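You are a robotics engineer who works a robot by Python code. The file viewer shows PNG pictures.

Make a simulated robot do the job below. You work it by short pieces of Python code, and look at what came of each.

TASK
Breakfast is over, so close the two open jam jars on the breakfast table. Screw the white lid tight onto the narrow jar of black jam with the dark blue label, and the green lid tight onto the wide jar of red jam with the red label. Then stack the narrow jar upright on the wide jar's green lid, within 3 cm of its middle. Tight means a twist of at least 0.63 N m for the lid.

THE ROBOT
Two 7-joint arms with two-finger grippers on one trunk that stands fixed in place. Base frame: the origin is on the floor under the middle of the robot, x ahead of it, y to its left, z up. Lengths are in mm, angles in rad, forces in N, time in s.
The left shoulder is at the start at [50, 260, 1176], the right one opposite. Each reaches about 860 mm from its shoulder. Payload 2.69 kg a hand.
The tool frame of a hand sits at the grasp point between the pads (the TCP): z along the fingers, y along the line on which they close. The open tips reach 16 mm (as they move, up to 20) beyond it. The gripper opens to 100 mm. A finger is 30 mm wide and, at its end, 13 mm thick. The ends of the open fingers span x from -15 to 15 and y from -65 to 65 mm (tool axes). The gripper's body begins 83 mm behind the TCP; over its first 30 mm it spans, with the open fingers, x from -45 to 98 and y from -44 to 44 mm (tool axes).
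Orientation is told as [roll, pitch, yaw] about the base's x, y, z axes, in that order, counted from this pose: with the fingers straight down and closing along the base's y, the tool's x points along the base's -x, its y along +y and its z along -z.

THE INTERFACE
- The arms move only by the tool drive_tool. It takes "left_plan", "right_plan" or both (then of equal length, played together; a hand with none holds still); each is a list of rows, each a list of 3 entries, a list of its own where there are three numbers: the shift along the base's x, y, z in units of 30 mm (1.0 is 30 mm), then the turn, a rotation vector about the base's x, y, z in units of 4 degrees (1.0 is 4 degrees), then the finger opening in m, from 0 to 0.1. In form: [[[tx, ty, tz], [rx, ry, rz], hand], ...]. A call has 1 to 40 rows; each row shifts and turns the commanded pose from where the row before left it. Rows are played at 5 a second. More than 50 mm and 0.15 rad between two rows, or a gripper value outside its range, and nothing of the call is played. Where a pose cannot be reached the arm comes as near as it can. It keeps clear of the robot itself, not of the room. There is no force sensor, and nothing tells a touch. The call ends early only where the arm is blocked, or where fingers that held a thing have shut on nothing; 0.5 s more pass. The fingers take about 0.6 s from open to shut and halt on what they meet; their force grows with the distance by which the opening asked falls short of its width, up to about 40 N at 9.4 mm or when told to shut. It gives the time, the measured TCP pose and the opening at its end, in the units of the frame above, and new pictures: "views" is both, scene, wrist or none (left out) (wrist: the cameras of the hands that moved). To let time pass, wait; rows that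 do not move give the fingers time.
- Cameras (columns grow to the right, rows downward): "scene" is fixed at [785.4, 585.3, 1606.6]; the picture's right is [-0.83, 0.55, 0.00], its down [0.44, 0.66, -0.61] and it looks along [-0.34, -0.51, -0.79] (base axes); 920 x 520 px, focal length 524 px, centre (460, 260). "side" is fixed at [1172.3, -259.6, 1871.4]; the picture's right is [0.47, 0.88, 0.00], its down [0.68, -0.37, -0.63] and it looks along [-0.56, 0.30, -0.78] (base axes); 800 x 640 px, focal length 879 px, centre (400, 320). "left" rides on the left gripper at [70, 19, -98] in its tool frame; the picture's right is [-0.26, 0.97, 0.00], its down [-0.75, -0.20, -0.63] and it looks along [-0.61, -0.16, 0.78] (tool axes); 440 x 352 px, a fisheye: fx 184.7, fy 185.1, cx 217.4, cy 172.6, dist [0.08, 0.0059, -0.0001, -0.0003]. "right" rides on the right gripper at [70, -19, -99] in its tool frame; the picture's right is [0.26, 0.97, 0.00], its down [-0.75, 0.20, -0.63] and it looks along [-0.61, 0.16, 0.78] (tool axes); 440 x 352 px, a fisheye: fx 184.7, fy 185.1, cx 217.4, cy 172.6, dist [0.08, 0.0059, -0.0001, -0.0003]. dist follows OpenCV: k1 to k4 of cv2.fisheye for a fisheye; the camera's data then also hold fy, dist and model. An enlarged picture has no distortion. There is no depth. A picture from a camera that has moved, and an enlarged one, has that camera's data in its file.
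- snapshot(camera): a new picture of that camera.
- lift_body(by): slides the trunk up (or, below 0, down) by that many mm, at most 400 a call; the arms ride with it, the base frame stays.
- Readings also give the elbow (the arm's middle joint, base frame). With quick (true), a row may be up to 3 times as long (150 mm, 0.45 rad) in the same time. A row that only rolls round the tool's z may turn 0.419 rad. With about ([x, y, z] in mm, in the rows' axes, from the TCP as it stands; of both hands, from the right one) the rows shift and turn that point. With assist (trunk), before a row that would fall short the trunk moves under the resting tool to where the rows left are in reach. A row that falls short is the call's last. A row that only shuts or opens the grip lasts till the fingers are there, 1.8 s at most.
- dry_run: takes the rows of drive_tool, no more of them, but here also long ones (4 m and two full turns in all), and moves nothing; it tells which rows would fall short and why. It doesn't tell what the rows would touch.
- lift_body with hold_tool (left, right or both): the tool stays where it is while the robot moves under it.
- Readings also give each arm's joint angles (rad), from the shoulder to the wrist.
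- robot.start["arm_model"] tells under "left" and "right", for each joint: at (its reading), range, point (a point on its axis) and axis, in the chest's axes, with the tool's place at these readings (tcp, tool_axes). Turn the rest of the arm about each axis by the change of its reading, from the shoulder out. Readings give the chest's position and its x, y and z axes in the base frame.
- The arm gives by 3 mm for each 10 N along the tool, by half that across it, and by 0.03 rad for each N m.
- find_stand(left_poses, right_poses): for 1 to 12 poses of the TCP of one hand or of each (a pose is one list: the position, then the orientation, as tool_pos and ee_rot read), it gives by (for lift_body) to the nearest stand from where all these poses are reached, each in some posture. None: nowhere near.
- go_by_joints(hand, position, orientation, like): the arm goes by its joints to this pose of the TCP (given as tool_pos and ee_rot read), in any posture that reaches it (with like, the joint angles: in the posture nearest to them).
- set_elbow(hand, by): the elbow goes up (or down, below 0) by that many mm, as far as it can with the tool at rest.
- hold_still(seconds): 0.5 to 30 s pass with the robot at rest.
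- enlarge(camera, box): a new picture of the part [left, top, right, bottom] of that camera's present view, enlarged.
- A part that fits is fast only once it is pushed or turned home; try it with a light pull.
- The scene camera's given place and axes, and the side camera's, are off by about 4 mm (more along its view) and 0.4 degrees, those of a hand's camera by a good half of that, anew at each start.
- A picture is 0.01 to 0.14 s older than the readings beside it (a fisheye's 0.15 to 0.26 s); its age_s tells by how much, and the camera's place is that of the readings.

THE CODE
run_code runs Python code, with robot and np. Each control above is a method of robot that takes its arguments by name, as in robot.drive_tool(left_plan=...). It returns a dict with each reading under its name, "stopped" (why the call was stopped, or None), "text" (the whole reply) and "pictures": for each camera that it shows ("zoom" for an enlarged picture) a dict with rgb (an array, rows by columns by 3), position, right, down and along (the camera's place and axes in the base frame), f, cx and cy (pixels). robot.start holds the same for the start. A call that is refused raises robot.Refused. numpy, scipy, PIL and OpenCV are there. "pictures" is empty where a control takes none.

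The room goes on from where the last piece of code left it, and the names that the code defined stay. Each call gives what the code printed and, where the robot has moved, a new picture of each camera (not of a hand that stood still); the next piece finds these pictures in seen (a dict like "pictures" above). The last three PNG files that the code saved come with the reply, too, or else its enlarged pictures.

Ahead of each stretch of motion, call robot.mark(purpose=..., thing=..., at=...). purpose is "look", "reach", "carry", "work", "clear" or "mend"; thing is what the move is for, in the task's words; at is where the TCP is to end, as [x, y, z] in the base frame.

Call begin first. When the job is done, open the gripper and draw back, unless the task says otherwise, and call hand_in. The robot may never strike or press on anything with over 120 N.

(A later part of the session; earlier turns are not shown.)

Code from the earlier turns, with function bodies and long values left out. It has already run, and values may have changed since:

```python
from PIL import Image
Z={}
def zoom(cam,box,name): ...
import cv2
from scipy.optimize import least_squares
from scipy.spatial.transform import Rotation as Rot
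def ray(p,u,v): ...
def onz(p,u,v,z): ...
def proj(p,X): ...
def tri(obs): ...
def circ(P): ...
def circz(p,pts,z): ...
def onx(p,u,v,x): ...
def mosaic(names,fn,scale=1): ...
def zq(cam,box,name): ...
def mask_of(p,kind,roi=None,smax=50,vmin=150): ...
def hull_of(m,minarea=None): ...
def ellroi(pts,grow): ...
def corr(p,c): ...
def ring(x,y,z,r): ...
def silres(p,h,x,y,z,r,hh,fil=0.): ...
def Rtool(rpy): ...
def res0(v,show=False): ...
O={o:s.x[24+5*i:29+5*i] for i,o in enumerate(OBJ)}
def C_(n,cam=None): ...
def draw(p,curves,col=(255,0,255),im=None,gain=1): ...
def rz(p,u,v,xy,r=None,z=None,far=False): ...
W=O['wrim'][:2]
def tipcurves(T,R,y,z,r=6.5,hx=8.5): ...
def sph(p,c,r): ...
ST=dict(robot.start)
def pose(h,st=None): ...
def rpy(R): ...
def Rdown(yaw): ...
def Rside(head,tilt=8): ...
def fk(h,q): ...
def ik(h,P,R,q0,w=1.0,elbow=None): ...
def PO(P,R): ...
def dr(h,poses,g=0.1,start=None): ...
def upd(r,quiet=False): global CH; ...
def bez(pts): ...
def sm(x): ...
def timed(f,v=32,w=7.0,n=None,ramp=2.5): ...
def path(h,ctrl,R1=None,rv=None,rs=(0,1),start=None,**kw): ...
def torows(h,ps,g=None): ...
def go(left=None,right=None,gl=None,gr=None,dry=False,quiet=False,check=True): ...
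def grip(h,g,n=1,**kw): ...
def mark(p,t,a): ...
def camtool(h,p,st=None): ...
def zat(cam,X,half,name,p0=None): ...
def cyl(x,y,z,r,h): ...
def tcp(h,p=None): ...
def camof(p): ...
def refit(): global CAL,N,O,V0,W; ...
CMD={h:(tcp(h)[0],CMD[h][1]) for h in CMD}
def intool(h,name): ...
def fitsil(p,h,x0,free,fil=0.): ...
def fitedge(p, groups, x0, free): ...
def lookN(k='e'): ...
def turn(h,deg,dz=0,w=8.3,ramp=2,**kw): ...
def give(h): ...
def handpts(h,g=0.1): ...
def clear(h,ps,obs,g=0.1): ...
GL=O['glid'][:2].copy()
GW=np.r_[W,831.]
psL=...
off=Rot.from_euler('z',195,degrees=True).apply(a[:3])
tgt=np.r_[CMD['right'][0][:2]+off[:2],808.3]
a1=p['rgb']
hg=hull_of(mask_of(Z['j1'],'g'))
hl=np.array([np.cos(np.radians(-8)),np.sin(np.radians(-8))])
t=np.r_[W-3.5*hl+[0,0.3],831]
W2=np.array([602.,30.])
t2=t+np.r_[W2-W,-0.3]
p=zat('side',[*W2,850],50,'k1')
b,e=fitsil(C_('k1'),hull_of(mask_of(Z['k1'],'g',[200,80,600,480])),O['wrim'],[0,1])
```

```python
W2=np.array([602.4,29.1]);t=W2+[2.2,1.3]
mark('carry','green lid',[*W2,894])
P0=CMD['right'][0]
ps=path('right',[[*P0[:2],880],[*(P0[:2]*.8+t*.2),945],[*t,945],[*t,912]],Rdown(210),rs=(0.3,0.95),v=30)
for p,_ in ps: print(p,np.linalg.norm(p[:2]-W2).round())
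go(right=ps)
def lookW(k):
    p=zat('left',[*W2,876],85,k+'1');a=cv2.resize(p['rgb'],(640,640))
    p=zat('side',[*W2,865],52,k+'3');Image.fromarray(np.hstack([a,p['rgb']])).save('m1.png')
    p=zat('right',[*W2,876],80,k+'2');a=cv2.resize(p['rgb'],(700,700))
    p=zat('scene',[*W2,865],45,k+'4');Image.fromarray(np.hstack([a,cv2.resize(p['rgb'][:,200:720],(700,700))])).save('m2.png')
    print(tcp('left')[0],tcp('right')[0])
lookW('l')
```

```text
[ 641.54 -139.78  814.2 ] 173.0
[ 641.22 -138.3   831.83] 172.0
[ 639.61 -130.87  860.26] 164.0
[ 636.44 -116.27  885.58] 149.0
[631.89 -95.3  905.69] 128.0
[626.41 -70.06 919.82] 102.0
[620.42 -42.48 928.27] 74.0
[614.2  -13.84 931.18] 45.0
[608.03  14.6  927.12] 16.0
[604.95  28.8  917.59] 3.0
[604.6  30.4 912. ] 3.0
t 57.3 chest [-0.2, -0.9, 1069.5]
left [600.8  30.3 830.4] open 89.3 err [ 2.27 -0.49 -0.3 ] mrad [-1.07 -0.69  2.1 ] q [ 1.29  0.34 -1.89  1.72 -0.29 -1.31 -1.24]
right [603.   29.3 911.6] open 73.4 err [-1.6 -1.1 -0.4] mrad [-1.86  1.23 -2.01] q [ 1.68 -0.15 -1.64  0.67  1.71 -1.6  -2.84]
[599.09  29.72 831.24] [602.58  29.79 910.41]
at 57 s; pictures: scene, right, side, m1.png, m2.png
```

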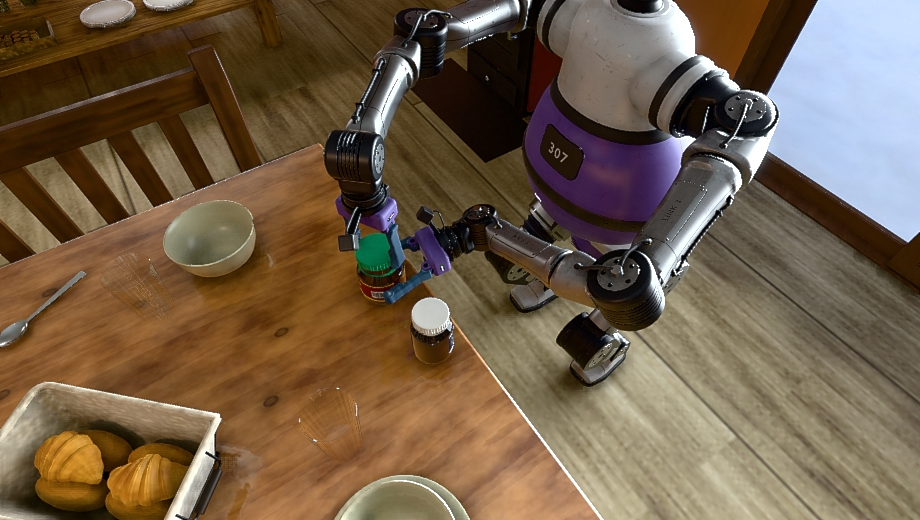

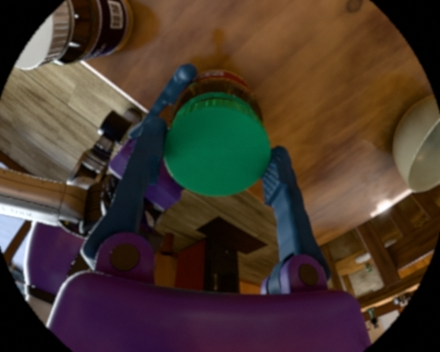

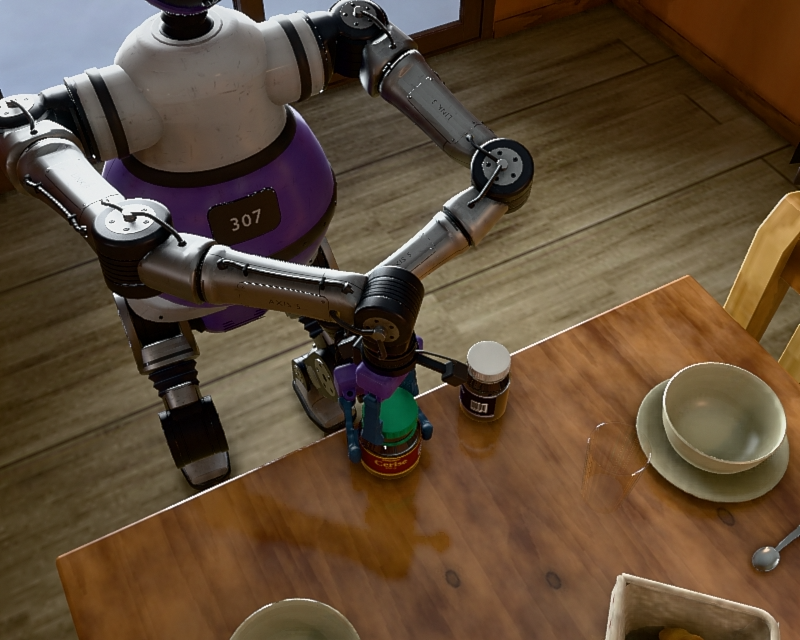

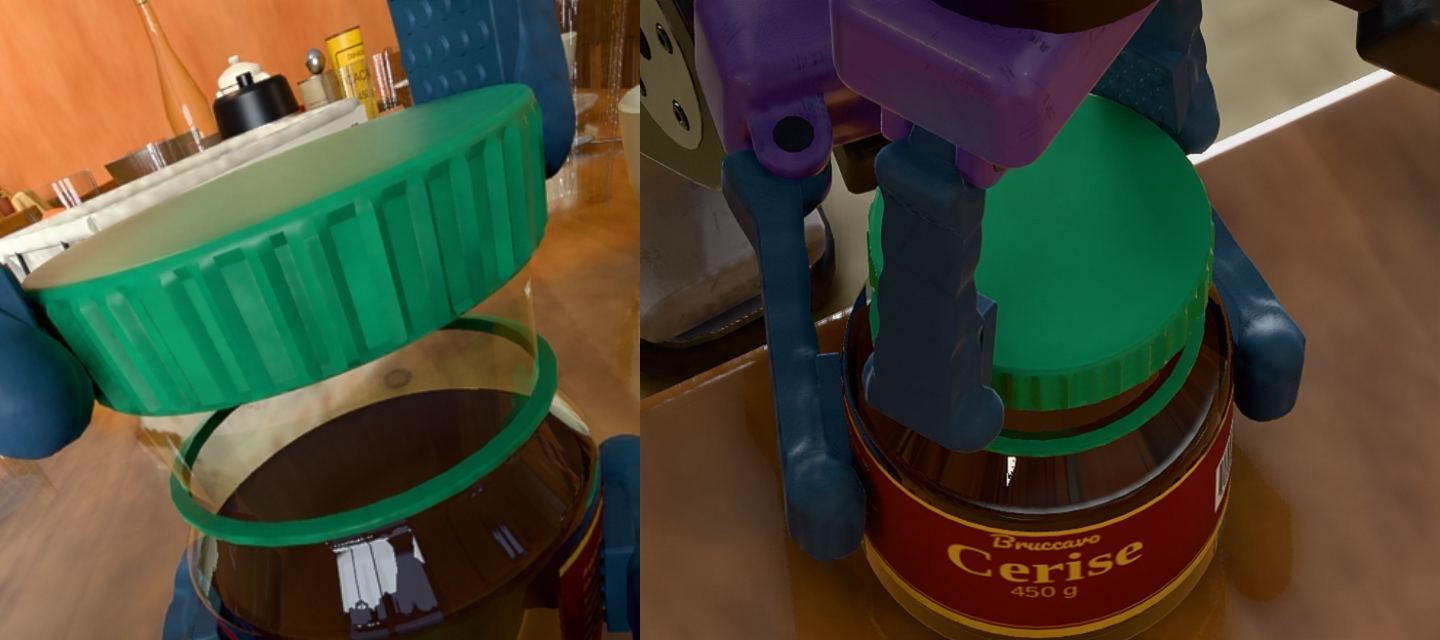

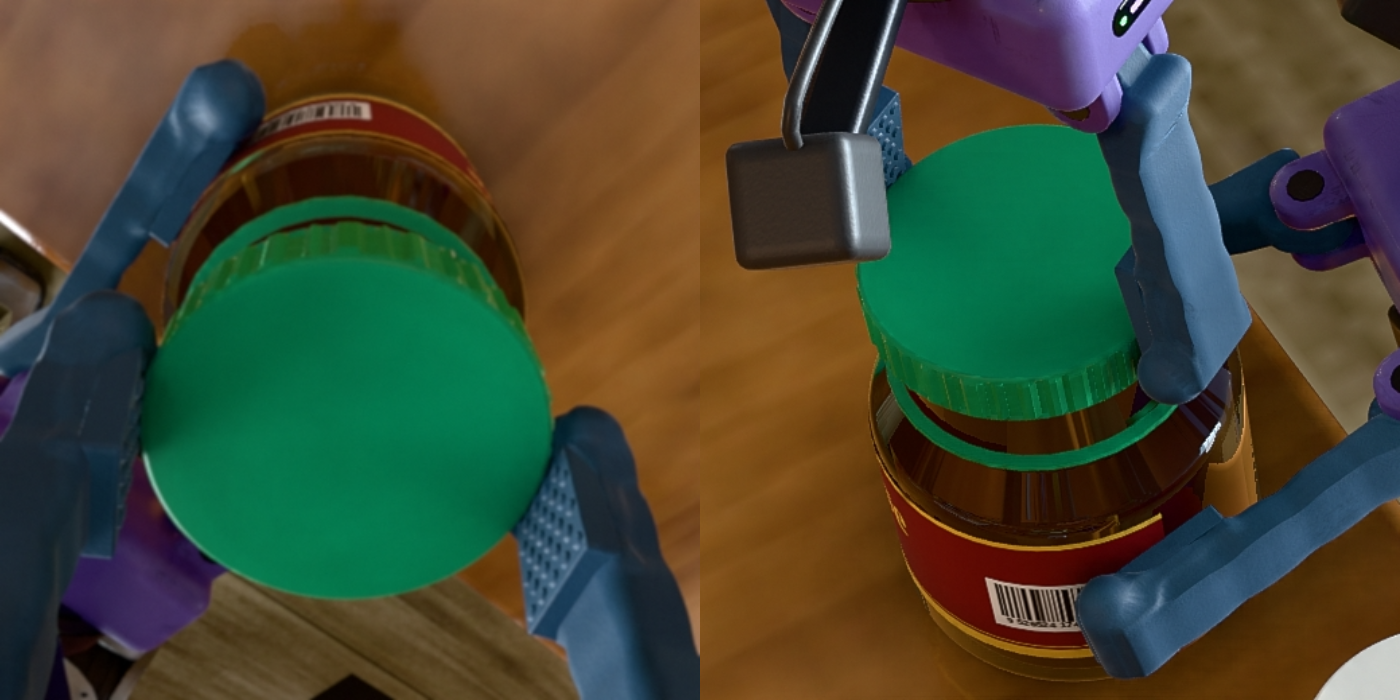

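```python
k=440/640
colL=np.array([(170,490),(176,510),(195,530),(230,543),(280,547),(340,538),(400,520),(460,492),(510,456),(543,418),(558,380),(553,350),(530,327),(490,316),(178,455),(200,425)])*k
lidBL=np.array([(95,400),(120,412),(160,416),(220,409),(290,390),(360,366),(430,333),(490,297),(530,260),(547,226)])*k
lidTL=np.array([(22,285),(60,253),(150,202),(250,160),(350,122),(450,94),(520,84)])*k
colS=np.array([(1000,452),(1050,454),(1100,444),(1145,421),(1180,387),(1200,345)])-[640,0]
lidBS=np.array([(1005,408),(1050,410),(1100,401),(1150,374),(1190,333)])-[640,0];lidTS=np.array([(1095,96),(1140,115),(1180,148)])-[640,0]
fc=lambda a:(np.array(a)-[700,0])*520/700+[200,0]
colC=fc([(888,385),(910,420),(950,451),(1000,468),(1050,470),(1100,459),(1145,435),(1175,408)]);lidBC=fc([(880,355),(915,393),(960,413),(1020,420),(1080,411),(1130,388)]);lidTC=fc([(900,178),(950,144),(1000,128),(1050,125)])
def joint(obs,x0):
    def f(x): return np.concatenate([[np.linalg.norm(onz(p,u,w,x[2]+dz)[:2]-x[:2])-r for u,w in pts] for p,pts,dz,r in obs])
    s=least_squares(f,x0,loss='soft_l1',f_scale=0.3);return s.x,np.abs(s.fun).max().round(2)
c=joint([(C_('l3'),colS,-1.4,36.5),(C_('l4'),colC,-1.4,36.5)],[*W2,871]);l=joint([(C_('l3'),lidBS,-13.3,36.8),(C_('l3'),lidTS,0,36.2),(C_('l4'),lidBC,-13.3,36.8),(C_('l4'),lidTC,0,36.2)],[*W2,905])
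print('fixed cams: collar',c,'lid',l)
def pixfit(p,groups,x0):
    T2=np.linspace(0,2*np.pi,1500)
    def f(x):
        out=[]
        for pts,dz,r in groups:
            P=proj(p,np.c_[x[0]+r*np.cos(T2),x[1]+r*np.sin(T2),x[2]+dz+0*T2]).astype(np.float32)
            out+=[cv2.pointPolygonTest(P,(float(u),float(w)),True) for u,w in pts]
        return out
    s=least_squares(f,x0,diff_step=1e-4,loss='soft_l1');return s.x,np.abs(s.fun).max().round(2)
print('left cam: collar',pixfit(C_('l1'),[(colL[:10],-1.4,36.5),(colL[10:],0,36.5)],[*W2,871]),'lid',pixfit(C_('l1'),[(lidBL,-13.3,36.8),(lidTL,0,36)],[*W2,905]))
```

```text
fixed cams: collar (array([602.05,  29.18, 870.72]), np.float64(0.57)) lid (array([603.37,  29.4 , 903.24]), np.float64(0.61))
left cam: collar (array([602.58,  29.25, 873.5 ]), np.float64(2.07)) lid (array([601.81,  28.97, 907.1 ]), np.float64(5.36))
at 57 s; pictures: none, as the robot has not moved
```

```python
im=cv2.resize(draw(C_('l1'),[ring(602.58,29.25,873.5,36.5),ring(601.81,28.97,907.1,36),ring(601.81,28.97,893.8,36.8)]),(880,880));Image.fromarray(im).save('m1.png')
k=440/700
colR=np.array([(190,287),(215,249),(255,218),(300,201),(345,196),(395,203),(440,223),(478,256)])*k
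lbR=np.array([(225,258),(262,238),(305,225),(350,221),(395,229),(440,246),(480,272)])*k;ltR=np.array([(144,460),(170,520),(230,572),(290,594),(350,599),(420,588),(480,560),(520,522)])*k
pr_=intool('right','l2')
print('lid',fitedge(pr_,[(lbR,-13.3,36.8),(ltR,0,36.2)],[0,0,-6],[0,1,2]))
for z in (-38,-39,-40): print('collar',fitedge(pr_,[(colR,-1.4,36.5)],[0,0,z],[0,1]))
```

```text
lid (array([ 0.42, -0.48, -4.75]), np.float64(0.4))
collar (array([  1.75,  -0.44, -38.  ]), np.float64(0.11))
collar (array([  1.97,  -0.42, -39.  ]), np.float64(0.12))
collar (array([  2.2,  -0.4, -40. ]), np.float64(0.16))
at 57 s; pictures: m1.png
```

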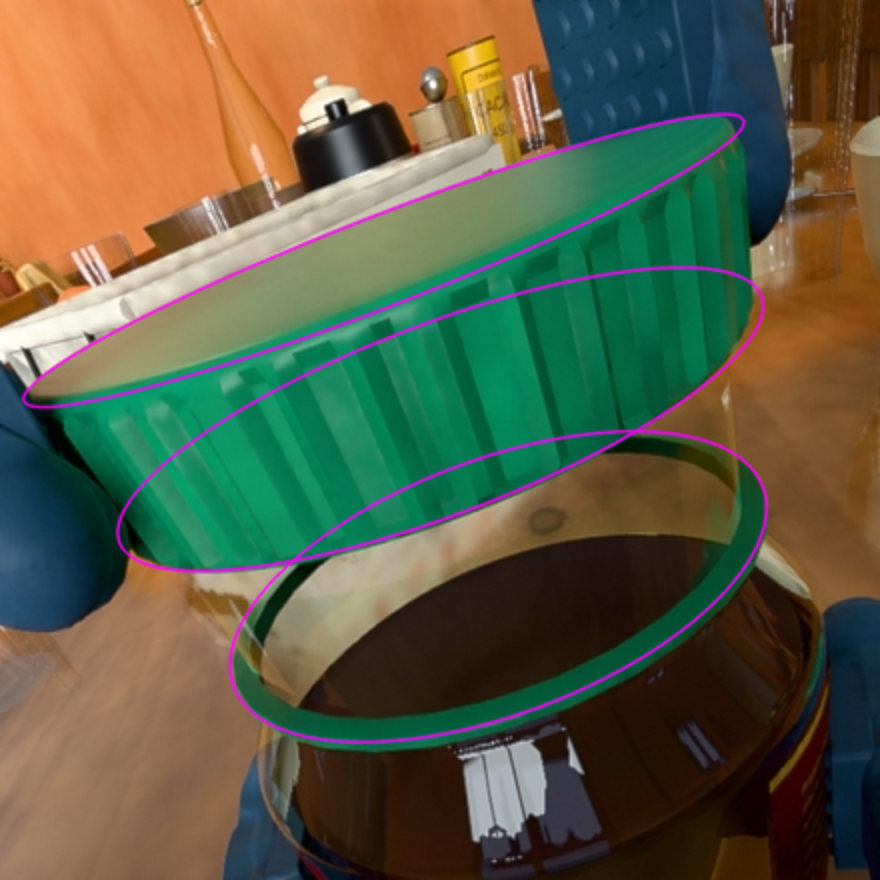

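```python
t=CMD['right'][0]+[-1.2,-0.4,-17.5]
mark('carry','green lid',t)
go(right=path('right',[CMD['right'][0]+[-1.2,-0.4,-4],t],v=6))
lookW('n')
```

```text
t 58.7 chest [0.4, -0.5, 1069.0]
left [601.   30.9 830.4] open 89.3 err [ 2.47  0.11 -0.3 ] mrad [-1.07 -2.71  3.08] q [ 1.29  0.34 -1.89  1.72 -0.29 -1.31 -1.24]
right [603.6  28.6 899.3] open 73.4 err [ 0.2 -1.4  4.8] mrad [ 0.13 -2.23 -2.01] q [ 1.66 -0.14 -1.64  0.69  1.69 -1.58 -2.83]
[599.37  30.24 831.14] [603.    29.52 897.58]
at 59 s; pictures: scene, right, side, m1.png, m2.png
```

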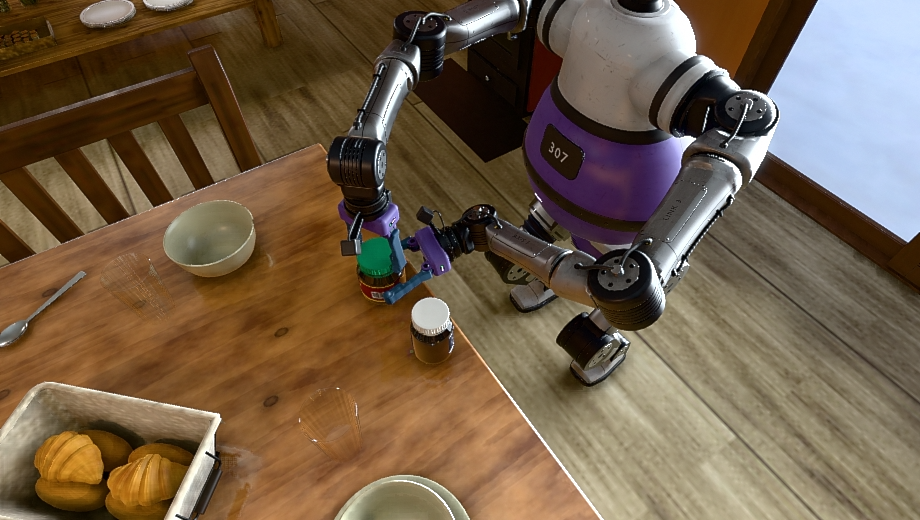

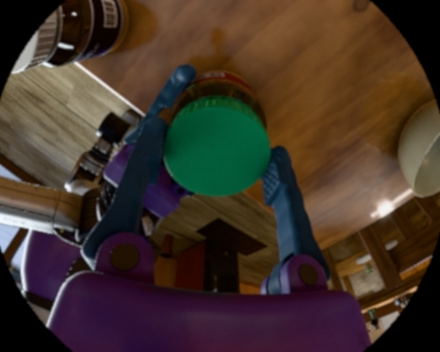

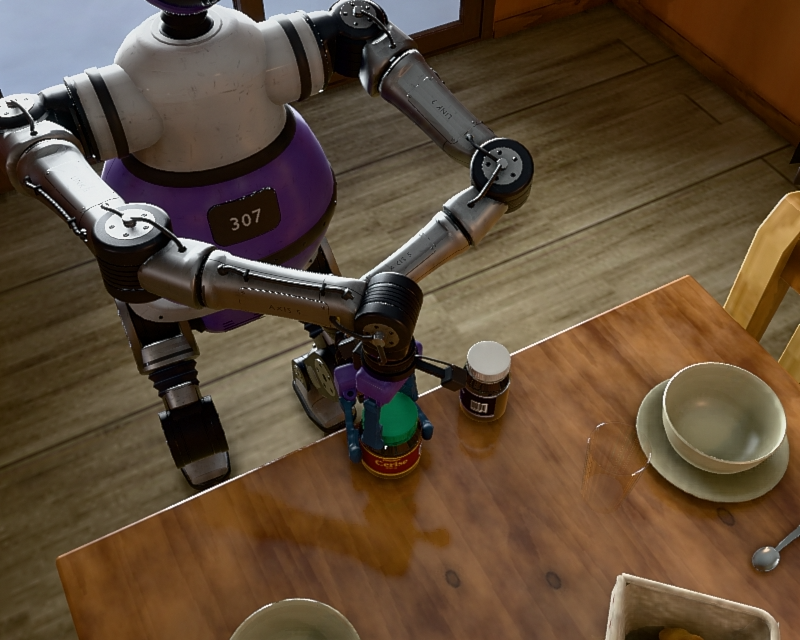

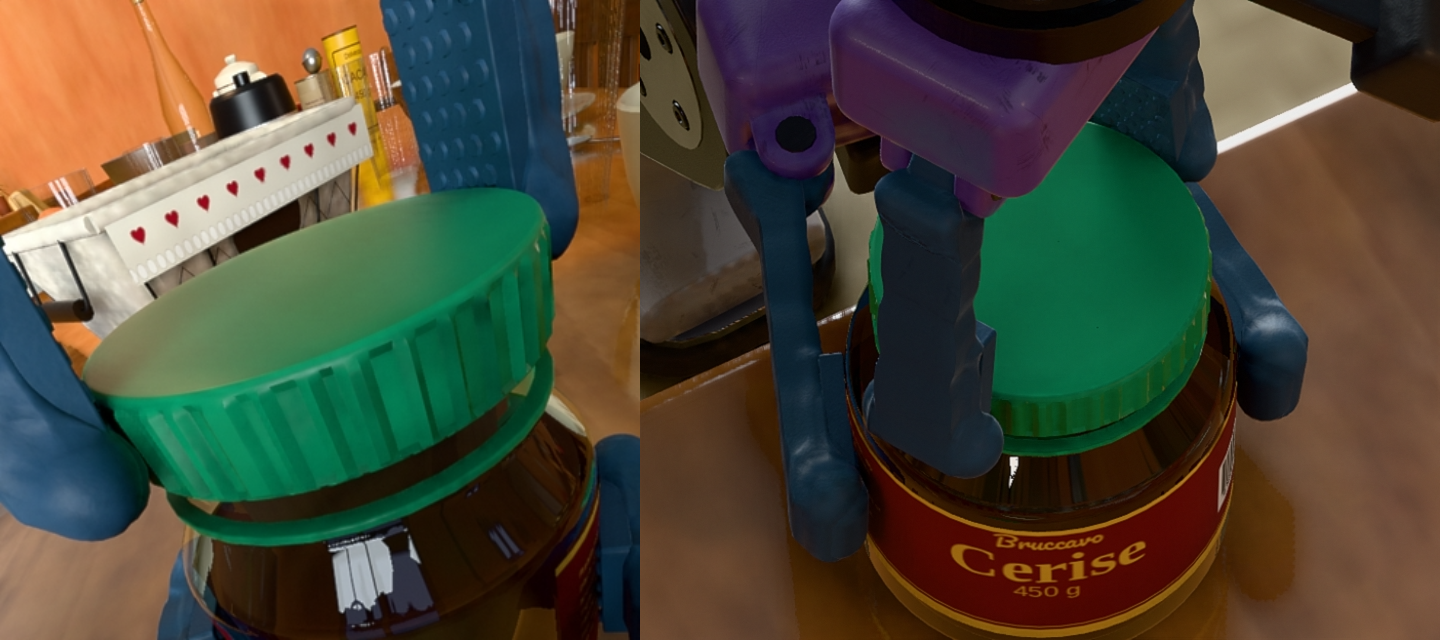

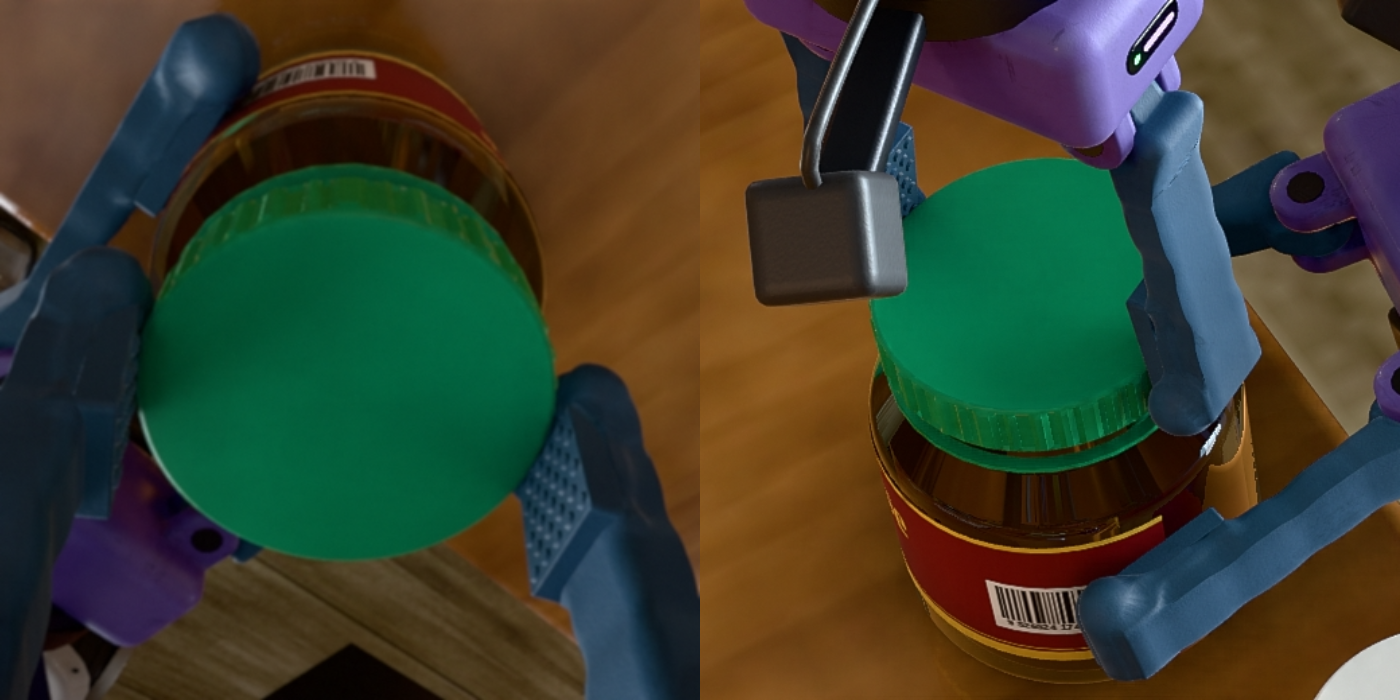

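```python
mark('work','green lid',CMD['right'][0]+[0,0,-2])
turn('right',-270,-1.8)
lookW('o')
```

```text
t 66.2 chest [-0.6, 0.7, 1070.3]
left [600.5  29.2 831.3] open 89.3 err [ 1.97 -1.59  0.6 ] mrad [ -0.96  -1.7  -28.92] q [ 1.29  0.36 -1.89  1.72 -0.3  -1.27 -1.24]
right [601.9  30.2 896.9] open 73.4 err [-1.5  0.2  4.2] mrad [-0.86 -0.52 42.2 ] q [ 1.71 -0.15 -1.79  0.7   1.84 -1.52  1.83]
[600.17  31.5  829.57] [600.49  30.32 894.73]
at 66 s; pictures: scene, right, side, m1.png, m2.png
```

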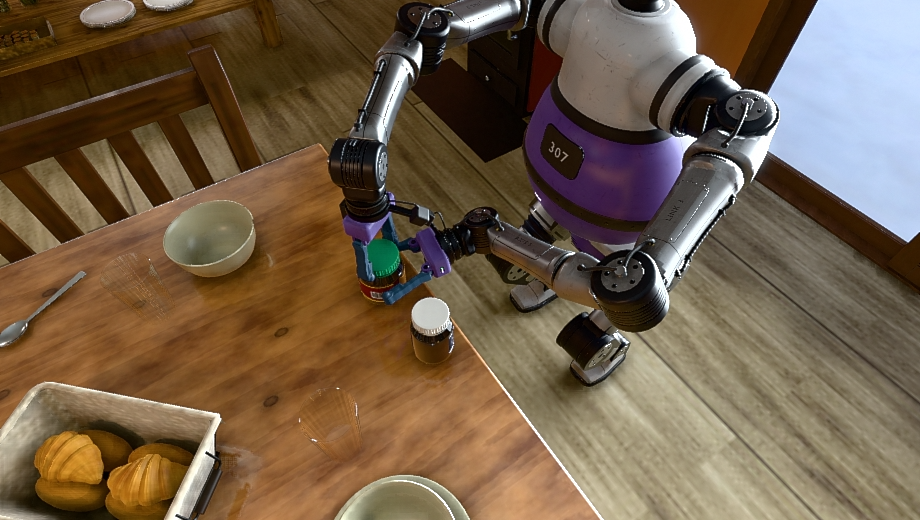

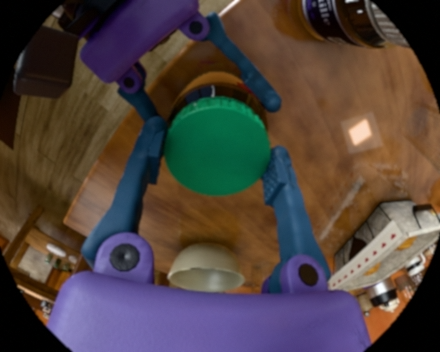

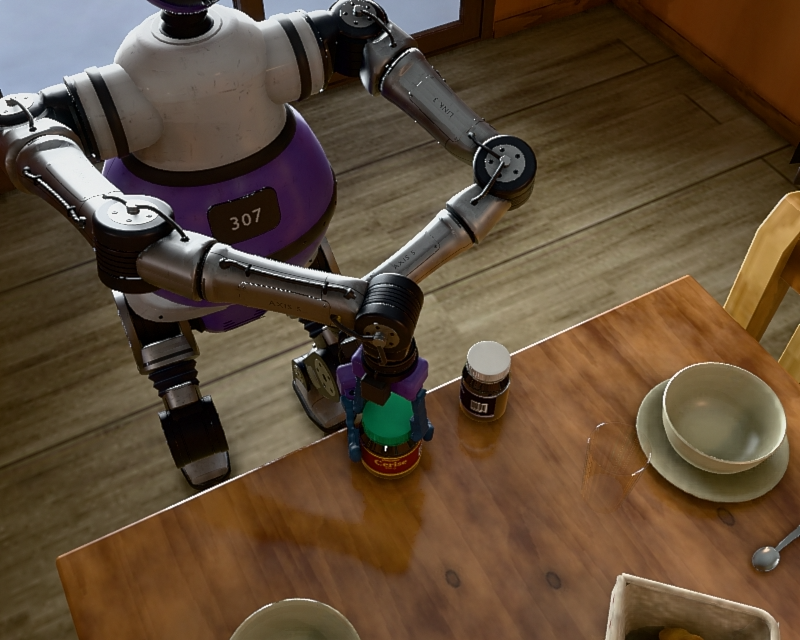

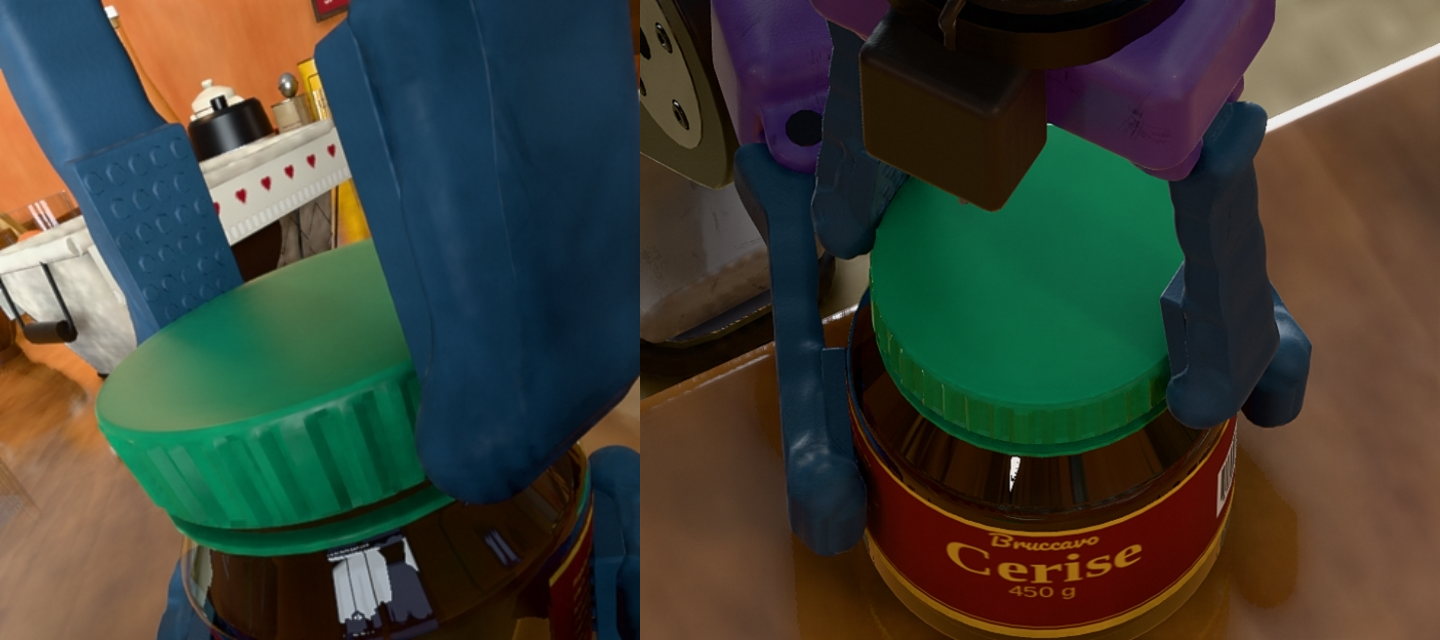

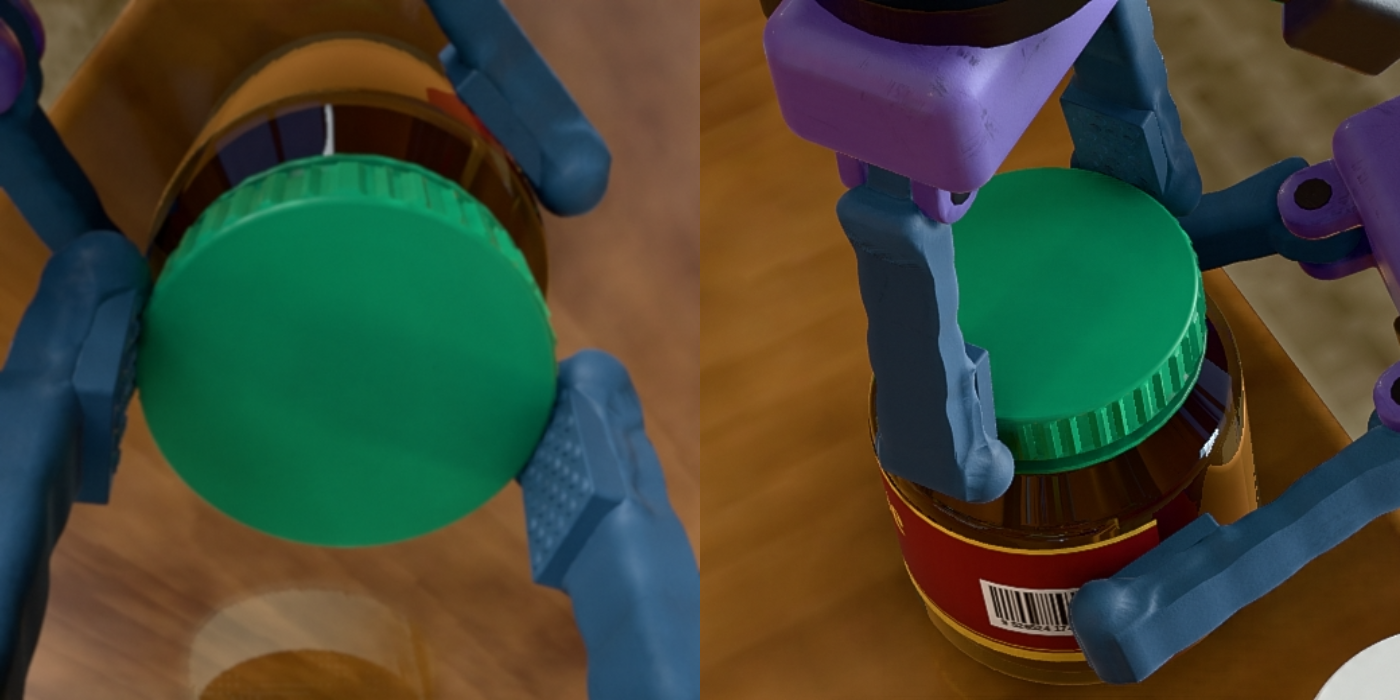

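```python
mark('work','green lid',CMD['right'][0])
turn('right',-5,0,w=5,ramp=1)
for h in ('left','right'): print(h,1000*Rot.from_matrix(tcp(h)[1]@CMD[h][1].T).as_rotvec())
lookW('p')
k=440/640
c=np.array([602.58,29.25]);print('neck',rz(C_('l1'),528*k,280*k,c),rz(C_('l1'),138*k,425*k,c))
```

```text
t 66.9 chest [-0.8, 0.6, 1070.3]
left [600.5  29.2 831.3] open 89.3 err [ 1.97 -1.59  0.6 ] mrad [ -1.09  -0.67 -31.9 ] q [ 1.29  0.36 -1.89  1.72 -0.3  -1.27 -1.23]
right [602.   30.2 896.9] open 73.4 err [-1.4  0.2  4.2] mrad [-3.58  0.47 43.46] q [ 1.71 -0.15 -1.78  0.69  1.84 -1.53  1.91]
left [  0.06  -1.59 -31.62]
right [-1.9   0.46 42.91]
[600.16  31.6  829.54] [601.34  30.17 894.78]
neck (np.float64(33.07870675325693), np.float64(886.802625524412)) (np.float64(33.52835713161656), np.float64(887.3776865352713))
at 67 s; pictures: scene, right, side, m1.png, m2.png
```

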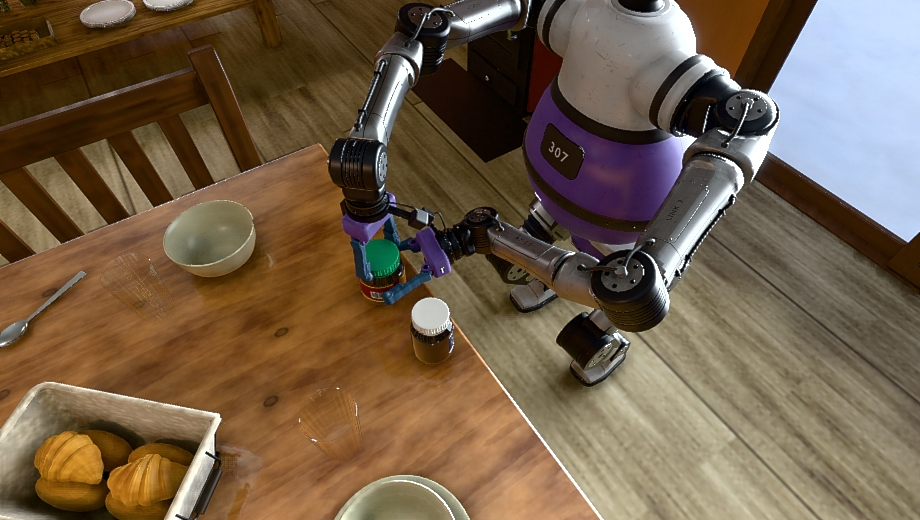

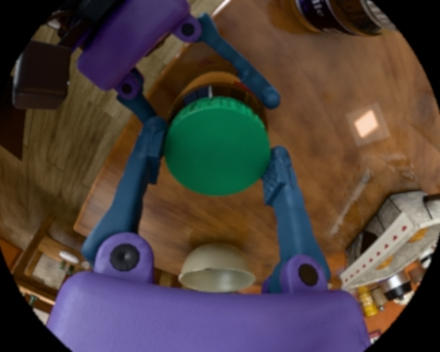

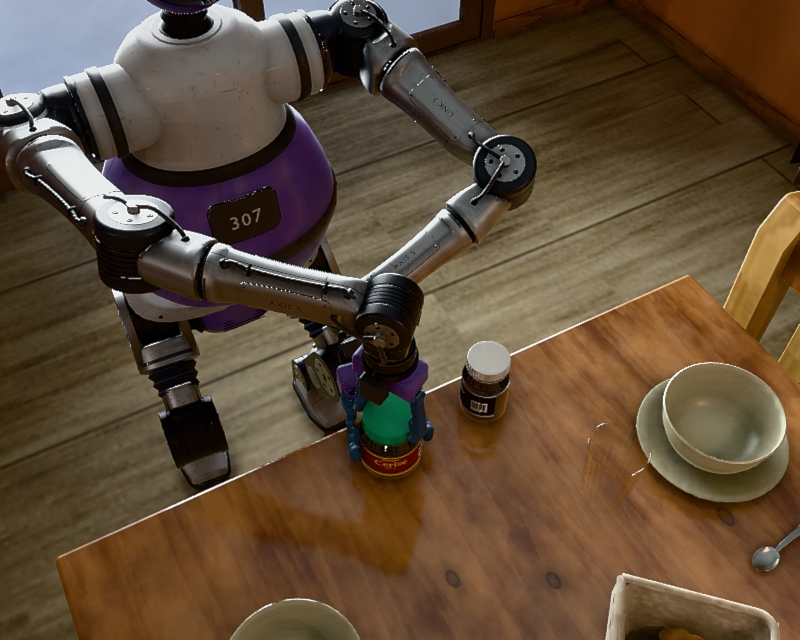

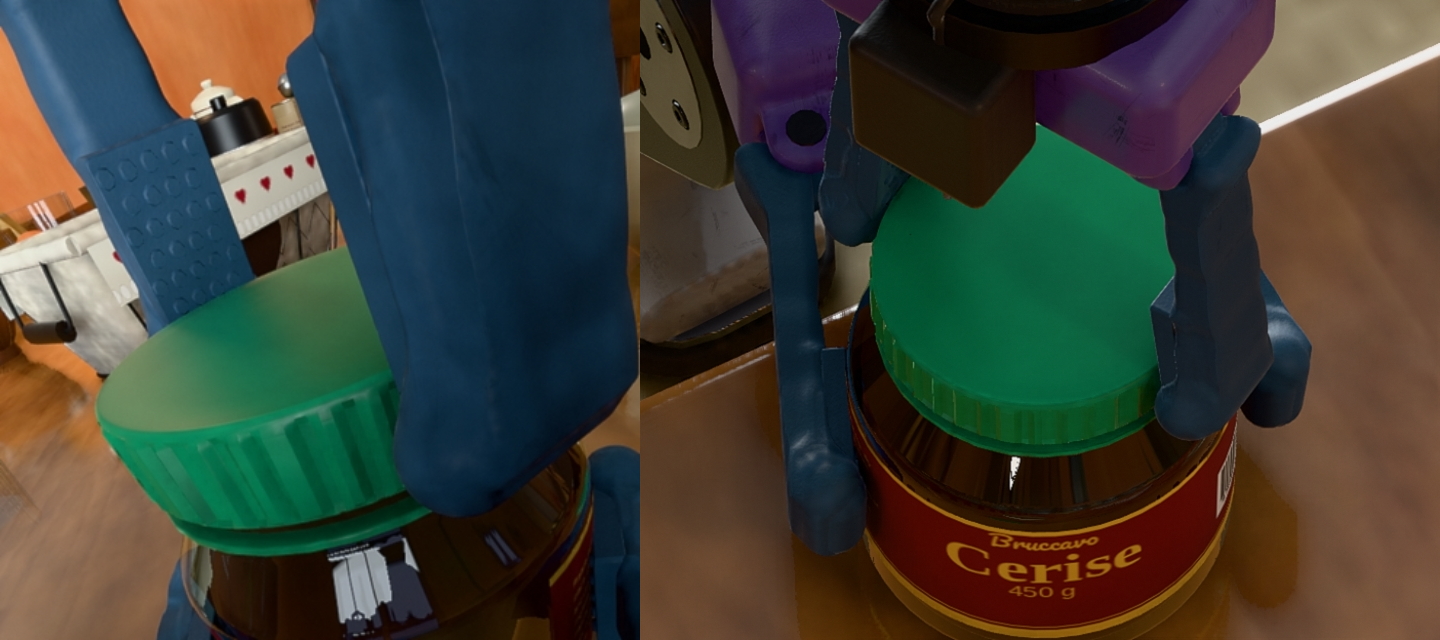

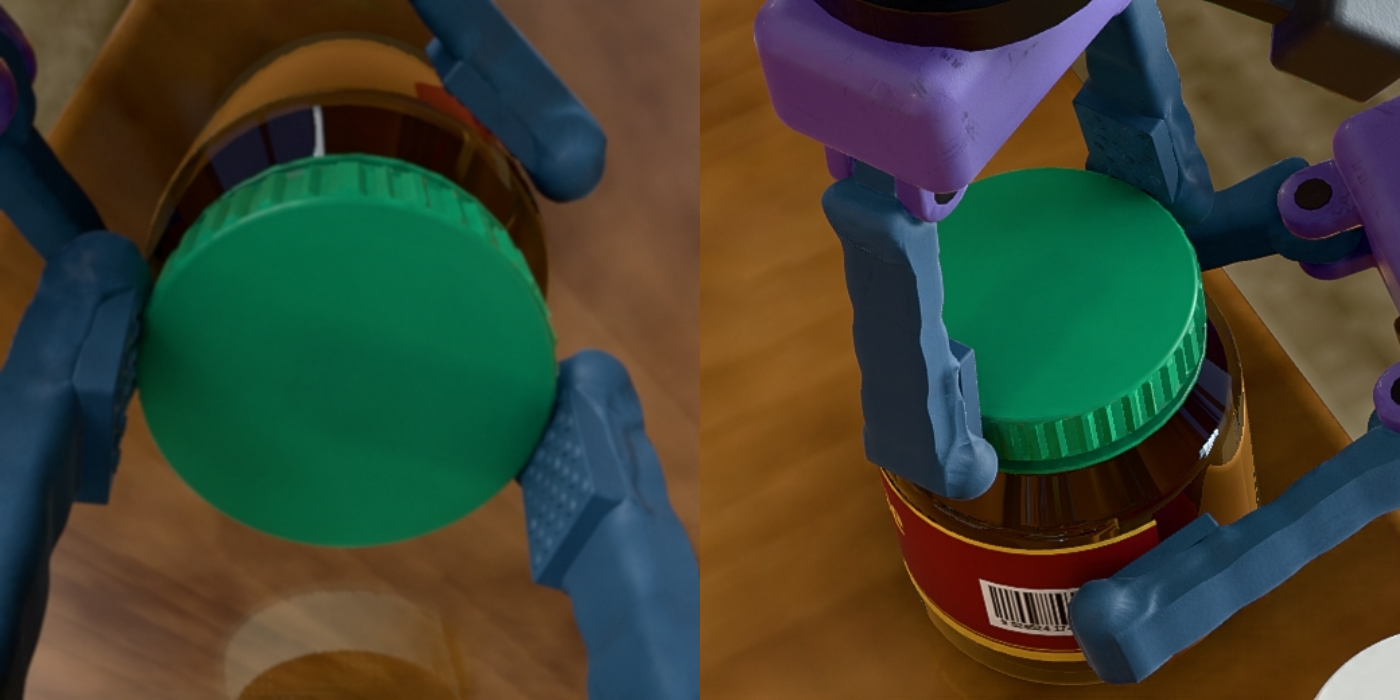

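```python
from scipy.ndimage import map_coordinates
def unwrap(p,c,r,a0,a1,z0,z1,sx=10,sz=14):
    A=np.radians(np.arange(a0,a1,1/sx));Zs=np.arange(z1,z0,-1/sz);AA,ZZ=np.meshgrid(A,Zs)
    P=proj(p,np.c_[c[0]+r*np.cos(AA.ravel()),c[1]+r*np.sin(AA.ravel()),ZZ.ravel()])-0.5
    return np.stack([map_coordinates(p['rgb'][...,i],[P[:,1],P[:,0]],order=1).reshape(AA.shape) for i in range(3)],-1)
rows=[unwrap(C_(n),(603,30),36.6,120,230,868,896,sz=8) for n in ('n1','o1','p1')]+[unwrap(C_(n),(591,187.5),29.6,160,270,880,908,sz=8) for n in ('f1','g1','h1')]
Image.fromarray(np.vstack(rows)).save('m1.png')
```

```text
at 67 s; pictures: m1.png
```

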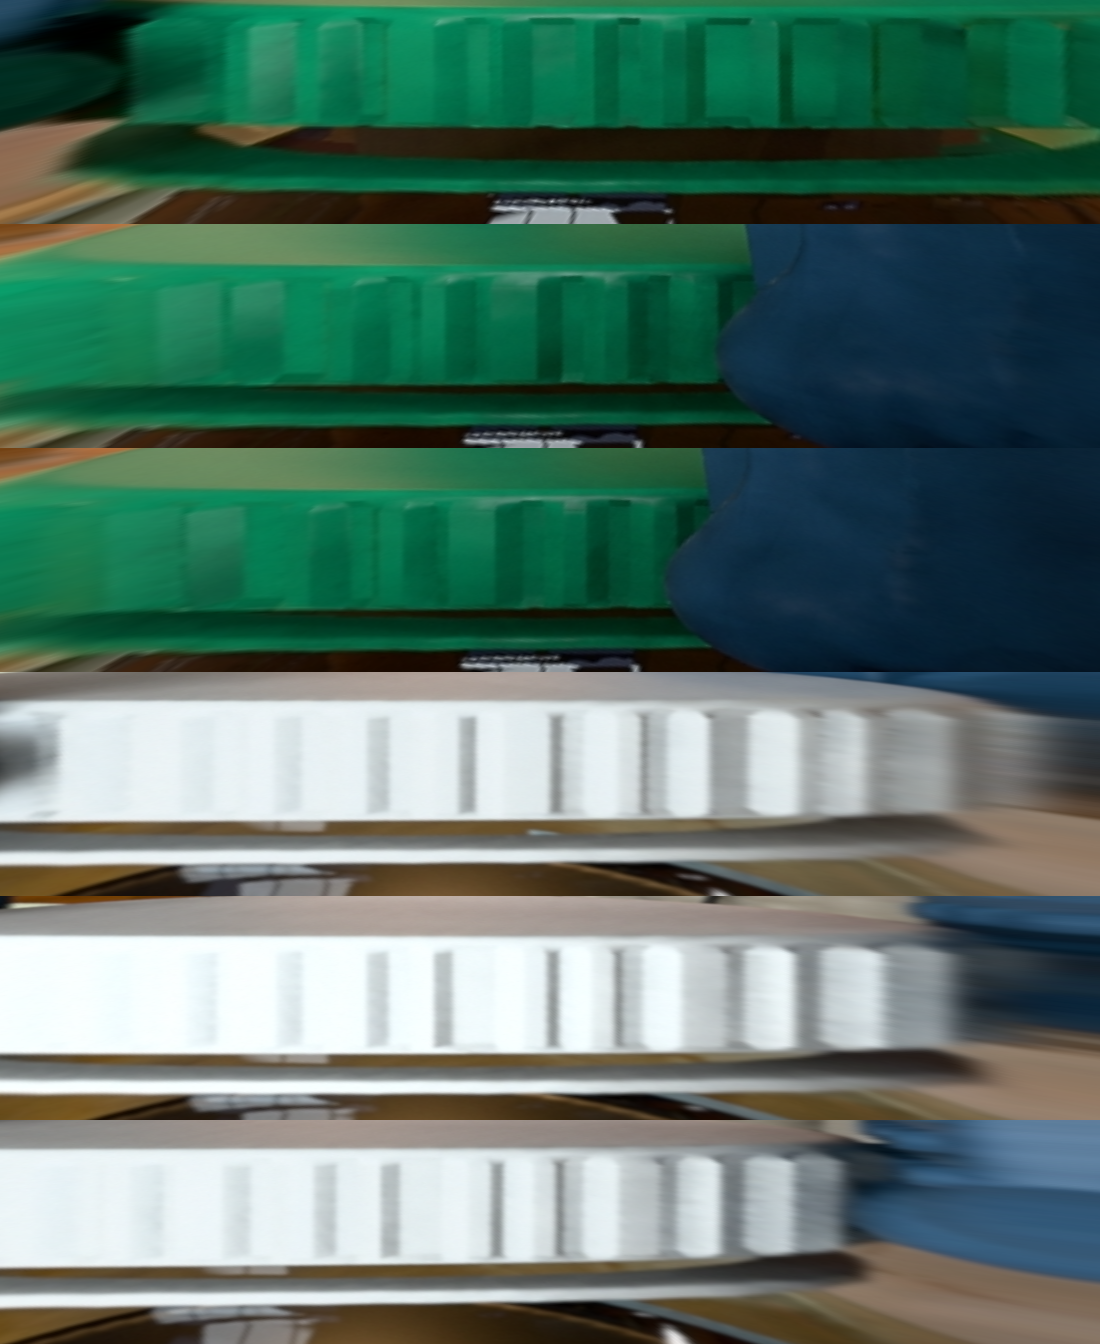

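```python
mark('work','green lid',CMD['right'][0])
turn('right',-10,0,w=5,ramp=1)
for h in ('left','right'): print(h,1000*Rot.from_matrix(tcp(h)[1]@CMD[h][1].T).as_rotvec())
lookW('q')
rows=[unwrap(C_(n),(603,30),36.6,120,230,868,896,sz=8) for n in ('o1','p1','q1')]+[unwrap(C_(n),(602.3,29.3),43,-80,30,805,840,sz=5) for n in ('n3','o3','p3','q3')]
Image.fromarray(np.vstack(rows)).save('m2.png')
```

```text
t 68.0 chest [-0.9, 0.5, 1070.3]
left [596.9  30.3 831.4] open 85.1 err [-1.63 -0.49  0.7 ] mrad [ -0.8    0.3  -36.91] q [ 1.29  0.36 -1.9   1.74 -0.3  -1.27 -1.24]
right [604.3  28.1 895. ] open 73.4 err [ 0.9 -1.9  2.3] mrad [-8.08 -4.44 44.01] q [ 1.7  -0.15 -1.78  0.68  1.83 -1.53  2.08]
left [  2.06   2.98 -35.67]
right [-5.51 -4.27 44.77]
[595.79  30.91 831.64] [604.7   28.67 895.21]
at 68 s; pictures: scene, right, left, side, m1.png, m2.png
```

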